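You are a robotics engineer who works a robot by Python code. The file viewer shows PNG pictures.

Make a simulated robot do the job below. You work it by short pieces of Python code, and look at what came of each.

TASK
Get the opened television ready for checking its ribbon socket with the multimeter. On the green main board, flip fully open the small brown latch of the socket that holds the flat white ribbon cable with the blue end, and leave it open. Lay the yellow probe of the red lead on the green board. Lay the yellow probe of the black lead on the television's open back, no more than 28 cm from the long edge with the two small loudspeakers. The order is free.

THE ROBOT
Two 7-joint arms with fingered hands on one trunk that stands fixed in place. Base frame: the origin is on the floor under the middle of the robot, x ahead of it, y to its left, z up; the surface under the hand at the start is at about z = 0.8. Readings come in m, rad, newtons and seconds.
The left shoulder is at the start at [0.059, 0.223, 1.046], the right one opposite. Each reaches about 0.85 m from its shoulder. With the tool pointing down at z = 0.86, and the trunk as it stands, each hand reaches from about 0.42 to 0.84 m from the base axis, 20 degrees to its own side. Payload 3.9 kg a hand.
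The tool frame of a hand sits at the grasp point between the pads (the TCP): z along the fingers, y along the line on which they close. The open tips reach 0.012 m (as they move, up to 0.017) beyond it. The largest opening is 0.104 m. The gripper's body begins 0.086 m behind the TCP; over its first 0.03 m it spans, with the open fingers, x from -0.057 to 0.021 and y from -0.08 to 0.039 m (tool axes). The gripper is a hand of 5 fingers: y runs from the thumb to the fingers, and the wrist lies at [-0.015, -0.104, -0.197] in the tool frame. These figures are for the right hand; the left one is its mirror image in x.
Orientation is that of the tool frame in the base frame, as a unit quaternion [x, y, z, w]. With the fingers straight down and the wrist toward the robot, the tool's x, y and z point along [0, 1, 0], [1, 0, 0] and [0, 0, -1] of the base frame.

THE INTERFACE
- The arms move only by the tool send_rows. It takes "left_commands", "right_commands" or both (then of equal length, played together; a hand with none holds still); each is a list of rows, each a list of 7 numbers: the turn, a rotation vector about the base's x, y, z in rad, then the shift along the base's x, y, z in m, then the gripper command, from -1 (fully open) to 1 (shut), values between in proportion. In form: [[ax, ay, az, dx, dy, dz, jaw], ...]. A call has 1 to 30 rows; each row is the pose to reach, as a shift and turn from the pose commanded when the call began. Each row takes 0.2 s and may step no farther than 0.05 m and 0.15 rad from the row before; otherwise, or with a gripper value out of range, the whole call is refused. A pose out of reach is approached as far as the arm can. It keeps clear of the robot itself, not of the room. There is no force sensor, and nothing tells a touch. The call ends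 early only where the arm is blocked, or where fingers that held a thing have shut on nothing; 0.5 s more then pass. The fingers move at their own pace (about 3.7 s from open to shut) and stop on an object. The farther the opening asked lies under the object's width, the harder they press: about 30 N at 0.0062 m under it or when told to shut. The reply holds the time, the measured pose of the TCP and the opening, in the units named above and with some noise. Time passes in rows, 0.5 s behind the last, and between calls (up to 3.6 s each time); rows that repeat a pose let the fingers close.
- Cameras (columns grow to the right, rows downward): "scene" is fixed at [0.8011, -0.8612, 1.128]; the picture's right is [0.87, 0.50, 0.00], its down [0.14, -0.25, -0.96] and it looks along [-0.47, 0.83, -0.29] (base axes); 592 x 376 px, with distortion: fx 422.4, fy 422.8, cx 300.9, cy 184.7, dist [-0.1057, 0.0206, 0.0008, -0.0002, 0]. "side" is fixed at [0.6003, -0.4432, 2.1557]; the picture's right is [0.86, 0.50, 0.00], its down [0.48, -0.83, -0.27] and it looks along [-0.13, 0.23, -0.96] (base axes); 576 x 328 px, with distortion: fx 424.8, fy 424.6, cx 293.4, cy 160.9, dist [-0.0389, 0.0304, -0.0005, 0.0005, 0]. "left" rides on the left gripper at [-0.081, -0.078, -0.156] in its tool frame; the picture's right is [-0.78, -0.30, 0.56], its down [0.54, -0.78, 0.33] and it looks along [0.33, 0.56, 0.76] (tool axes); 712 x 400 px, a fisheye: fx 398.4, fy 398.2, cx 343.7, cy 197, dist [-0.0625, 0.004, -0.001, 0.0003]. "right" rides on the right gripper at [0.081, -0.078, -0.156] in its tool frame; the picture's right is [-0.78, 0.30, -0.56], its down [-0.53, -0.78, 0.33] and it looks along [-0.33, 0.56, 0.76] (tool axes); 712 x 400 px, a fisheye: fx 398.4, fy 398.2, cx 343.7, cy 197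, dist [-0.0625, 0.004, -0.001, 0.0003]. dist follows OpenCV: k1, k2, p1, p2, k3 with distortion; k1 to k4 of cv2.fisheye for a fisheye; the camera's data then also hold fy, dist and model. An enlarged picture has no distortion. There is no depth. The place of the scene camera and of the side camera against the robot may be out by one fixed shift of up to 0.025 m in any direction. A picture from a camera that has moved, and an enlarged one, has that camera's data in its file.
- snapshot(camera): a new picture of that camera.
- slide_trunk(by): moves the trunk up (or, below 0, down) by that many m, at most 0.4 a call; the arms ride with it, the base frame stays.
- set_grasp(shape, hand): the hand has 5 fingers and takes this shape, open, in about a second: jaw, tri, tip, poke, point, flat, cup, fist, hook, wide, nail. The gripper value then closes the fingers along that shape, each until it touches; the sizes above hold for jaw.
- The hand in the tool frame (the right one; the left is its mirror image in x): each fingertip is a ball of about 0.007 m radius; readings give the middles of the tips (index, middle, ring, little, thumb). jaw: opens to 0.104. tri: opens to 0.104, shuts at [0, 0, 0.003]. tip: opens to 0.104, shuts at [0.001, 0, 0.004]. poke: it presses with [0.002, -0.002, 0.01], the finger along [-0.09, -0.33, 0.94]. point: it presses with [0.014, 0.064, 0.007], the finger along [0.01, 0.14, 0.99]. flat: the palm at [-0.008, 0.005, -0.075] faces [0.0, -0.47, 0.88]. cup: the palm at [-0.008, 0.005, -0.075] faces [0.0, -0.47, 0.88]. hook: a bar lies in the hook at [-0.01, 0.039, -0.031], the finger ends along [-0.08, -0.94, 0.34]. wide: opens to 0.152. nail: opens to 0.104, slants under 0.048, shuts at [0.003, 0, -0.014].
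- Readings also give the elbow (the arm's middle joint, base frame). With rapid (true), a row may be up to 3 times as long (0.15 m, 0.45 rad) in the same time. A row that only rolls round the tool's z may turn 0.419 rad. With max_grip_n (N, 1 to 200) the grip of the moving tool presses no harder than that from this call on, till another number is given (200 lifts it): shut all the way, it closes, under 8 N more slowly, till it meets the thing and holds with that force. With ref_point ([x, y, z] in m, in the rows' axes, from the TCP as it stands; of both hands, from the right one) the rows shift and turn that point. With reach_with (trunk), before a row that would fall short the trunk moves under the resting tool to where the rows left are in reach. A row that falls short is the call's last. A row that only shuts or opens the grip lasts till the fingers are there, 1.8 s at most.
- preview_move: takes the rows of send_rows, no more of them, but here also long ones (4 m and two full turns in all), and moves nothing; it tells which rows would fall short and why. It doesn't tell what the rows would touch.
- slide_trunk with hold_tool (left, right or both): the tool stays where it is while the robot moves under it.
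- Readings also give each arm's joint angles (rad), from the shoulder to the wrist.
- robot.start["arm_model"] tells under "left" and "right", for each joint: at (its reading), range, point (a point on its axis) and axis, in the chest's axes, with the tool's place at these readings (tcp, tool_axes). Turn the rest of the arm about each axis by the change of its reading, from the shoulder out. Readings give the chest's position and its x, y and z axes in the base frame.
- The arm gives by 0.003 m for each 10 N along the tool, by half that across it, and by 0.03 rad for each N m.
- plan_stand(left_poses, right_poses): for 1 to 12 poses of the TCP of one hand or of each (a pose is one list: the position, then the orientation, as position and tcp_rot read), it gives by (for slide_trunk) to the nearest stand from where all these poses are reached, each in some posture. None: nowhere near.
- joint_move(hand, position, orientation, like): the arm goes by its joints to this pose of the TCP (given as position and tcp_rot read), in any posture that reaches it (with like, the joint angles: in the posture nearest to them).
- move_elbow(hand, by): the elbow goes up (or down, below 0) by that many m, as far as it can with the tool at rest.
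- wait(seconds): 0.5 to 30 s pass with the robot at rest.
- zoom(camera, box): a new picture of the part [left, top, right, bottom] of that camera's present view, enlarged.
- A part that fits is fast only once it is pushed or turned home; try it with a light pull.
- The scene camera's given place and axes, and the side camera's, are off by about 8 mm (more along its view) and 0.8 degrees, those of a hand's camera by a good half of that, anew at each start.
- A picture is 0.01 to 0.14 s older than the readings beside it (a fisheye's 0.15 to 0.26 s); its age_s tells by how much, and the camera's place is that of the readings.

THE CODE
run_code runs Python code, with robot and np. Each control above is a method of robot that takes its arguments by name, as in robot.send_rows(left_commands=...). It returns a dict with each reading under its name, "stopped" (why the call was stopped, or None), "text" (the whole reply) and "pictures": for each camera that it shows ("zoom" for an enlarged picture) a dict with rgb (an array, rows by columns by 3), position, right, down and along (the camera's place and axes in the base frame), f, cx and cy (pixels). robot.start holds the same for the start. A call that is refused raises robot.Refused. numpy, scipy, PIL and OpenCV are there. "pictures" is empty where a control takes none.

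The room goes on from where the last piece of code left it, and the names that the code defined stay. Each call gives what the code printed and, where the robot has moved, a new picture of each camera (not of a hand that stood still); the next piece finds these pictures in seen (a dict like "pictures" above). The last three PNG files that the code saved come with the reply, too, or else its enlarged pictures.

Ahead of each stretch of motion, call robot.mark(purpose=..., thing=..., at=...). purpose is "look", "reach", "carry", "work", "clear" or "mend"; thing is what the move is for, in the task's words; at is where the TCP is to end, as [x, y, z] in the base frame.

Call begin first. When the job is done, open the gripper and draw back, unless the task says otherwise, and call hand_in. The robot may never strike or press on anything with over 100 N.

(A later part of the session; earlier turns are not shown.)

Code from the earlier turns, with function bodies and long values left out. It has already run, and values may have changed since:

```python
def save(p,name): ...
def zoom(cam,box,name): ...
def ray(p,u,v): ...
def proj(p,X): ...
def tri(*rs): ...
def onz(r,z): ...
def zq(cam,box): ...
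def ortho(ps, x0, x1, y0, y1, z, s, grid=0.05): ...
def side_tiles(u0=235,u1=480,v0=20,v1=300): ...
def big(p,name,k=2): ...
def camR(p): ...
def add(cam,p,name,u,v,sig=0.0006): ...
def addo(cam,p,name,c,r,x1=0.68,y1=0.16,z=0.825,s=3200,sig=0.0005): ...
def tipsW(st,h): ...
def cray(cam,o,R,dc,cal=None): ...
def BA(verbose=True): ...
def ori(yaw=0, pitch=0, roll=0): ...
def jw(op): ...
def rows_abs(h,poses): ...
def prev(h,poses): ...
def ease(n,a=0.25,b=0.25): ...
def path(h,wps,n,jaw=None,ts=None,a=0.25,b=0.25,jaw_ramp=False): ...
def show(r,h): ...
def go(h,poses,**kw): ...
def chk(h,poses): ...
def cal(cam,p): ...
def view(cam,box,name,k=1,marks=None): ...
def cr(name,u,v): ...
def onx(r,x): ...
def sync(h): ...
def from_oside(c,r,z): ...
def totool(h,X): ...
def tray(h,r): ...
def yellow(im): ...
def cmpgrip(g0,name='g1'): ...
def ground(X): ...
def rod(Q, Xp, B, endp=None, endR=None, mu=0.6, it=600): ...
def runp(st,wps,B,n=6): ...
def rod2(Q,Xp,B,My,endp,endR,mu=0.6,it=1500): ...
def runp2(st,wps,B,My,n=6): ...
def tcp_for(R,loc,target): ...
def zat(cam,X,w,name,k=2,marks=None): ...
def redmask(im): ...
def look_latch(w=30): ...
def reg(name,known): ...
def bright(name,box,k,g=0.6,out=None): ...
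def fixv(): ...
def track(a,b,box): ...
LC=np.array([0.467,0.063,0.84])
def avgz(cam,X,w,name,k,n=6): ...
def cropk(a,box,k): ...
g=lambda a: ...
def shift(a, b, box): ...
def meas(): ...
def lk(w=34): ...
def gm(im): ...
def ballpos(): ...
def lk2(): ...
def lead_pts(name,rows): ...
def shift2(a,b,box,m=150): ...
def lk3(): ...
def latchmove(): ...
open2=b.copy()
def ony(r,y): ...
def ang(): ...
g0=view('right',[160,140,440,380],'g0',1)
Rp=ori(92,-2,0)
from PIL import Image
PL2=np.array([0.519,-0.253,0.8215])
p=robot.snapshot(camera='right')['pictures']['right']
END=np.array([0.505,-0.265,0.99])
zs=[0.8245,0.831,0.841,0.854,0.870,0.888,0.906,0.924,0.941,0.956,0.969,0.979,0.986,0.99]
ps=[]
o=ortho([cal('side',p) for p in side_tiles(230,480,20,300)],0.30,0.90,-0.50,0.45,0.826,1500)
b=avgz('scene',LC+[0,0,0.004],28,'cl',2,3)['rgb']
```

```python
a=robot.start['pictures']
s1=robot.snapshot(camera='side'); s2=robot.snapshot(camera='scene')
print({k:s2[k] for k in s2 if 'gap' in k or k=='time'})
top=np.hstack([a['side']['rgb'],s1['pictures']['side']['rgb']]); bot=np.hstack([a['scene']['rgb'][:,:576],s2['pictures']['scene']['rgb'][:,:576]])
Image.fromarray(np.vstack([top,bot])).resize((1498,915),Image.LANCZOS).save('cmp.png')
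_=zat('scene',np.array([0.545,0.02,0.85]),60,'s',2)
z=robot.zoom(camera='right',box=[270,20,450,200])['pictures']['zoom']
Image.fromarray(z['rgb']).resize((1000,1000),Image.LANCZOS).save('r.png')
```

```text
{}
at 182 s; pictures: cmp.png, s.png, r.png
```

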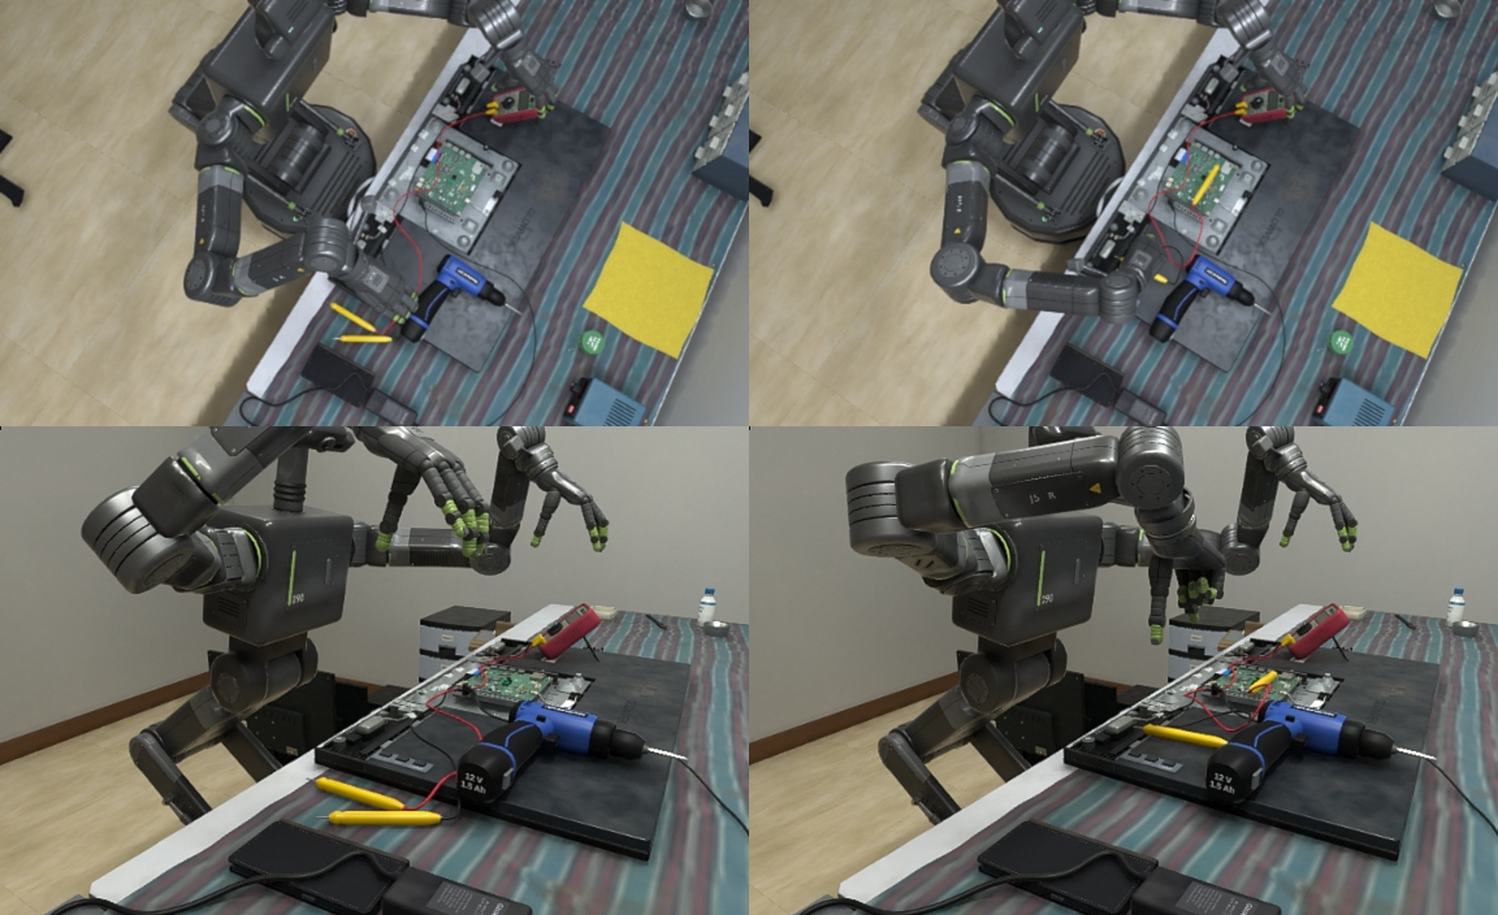

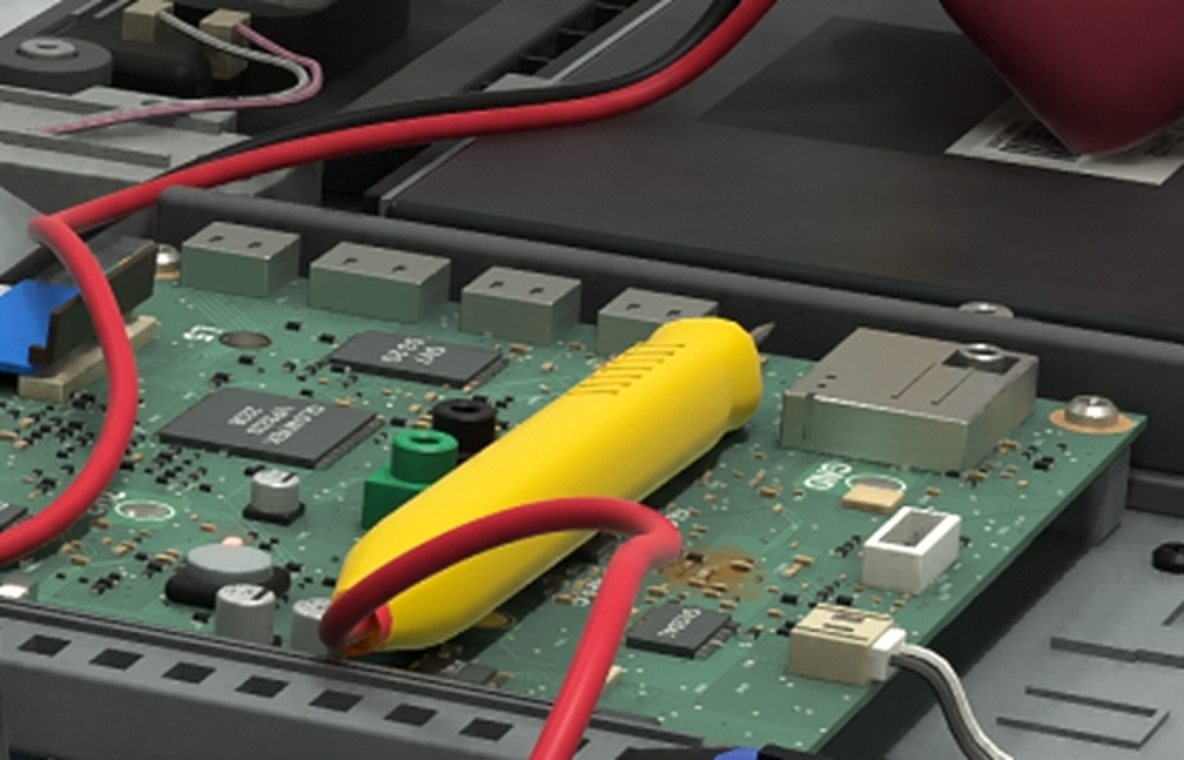

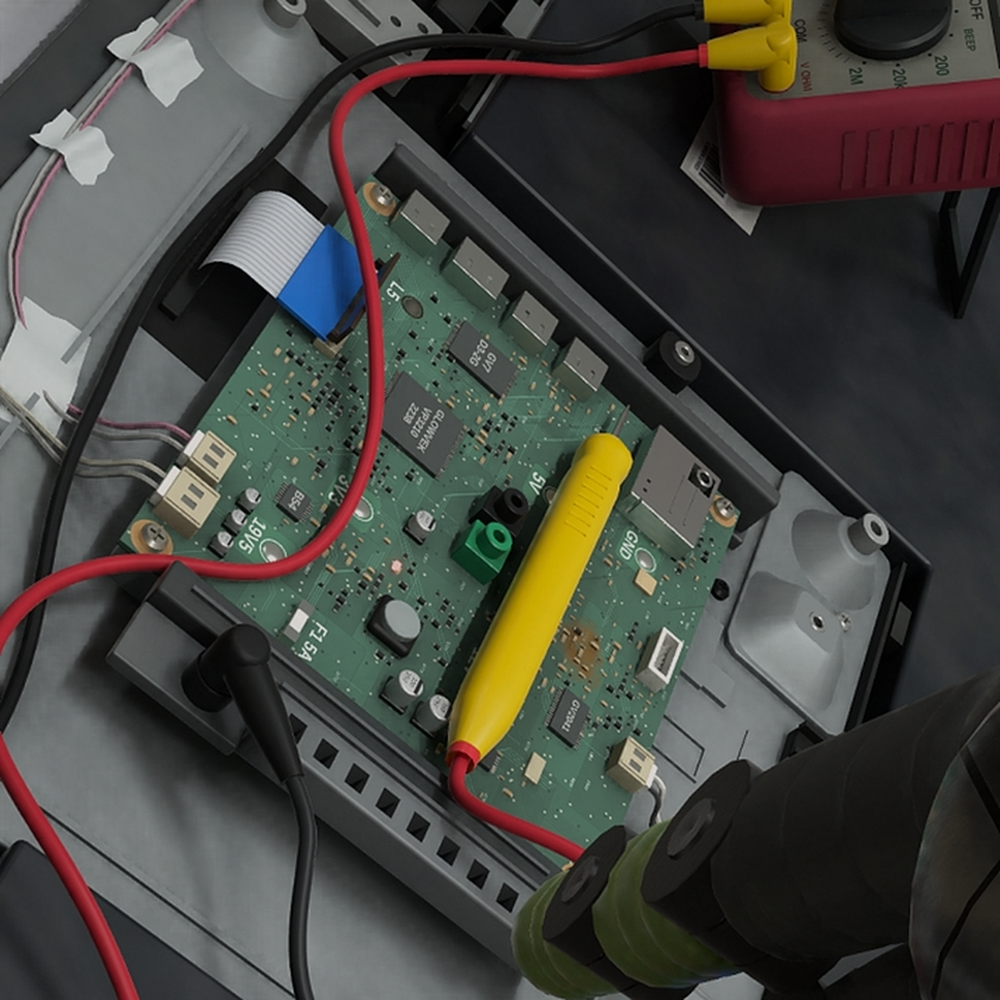

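Request:
hand_in()

```text
Handed in.
```

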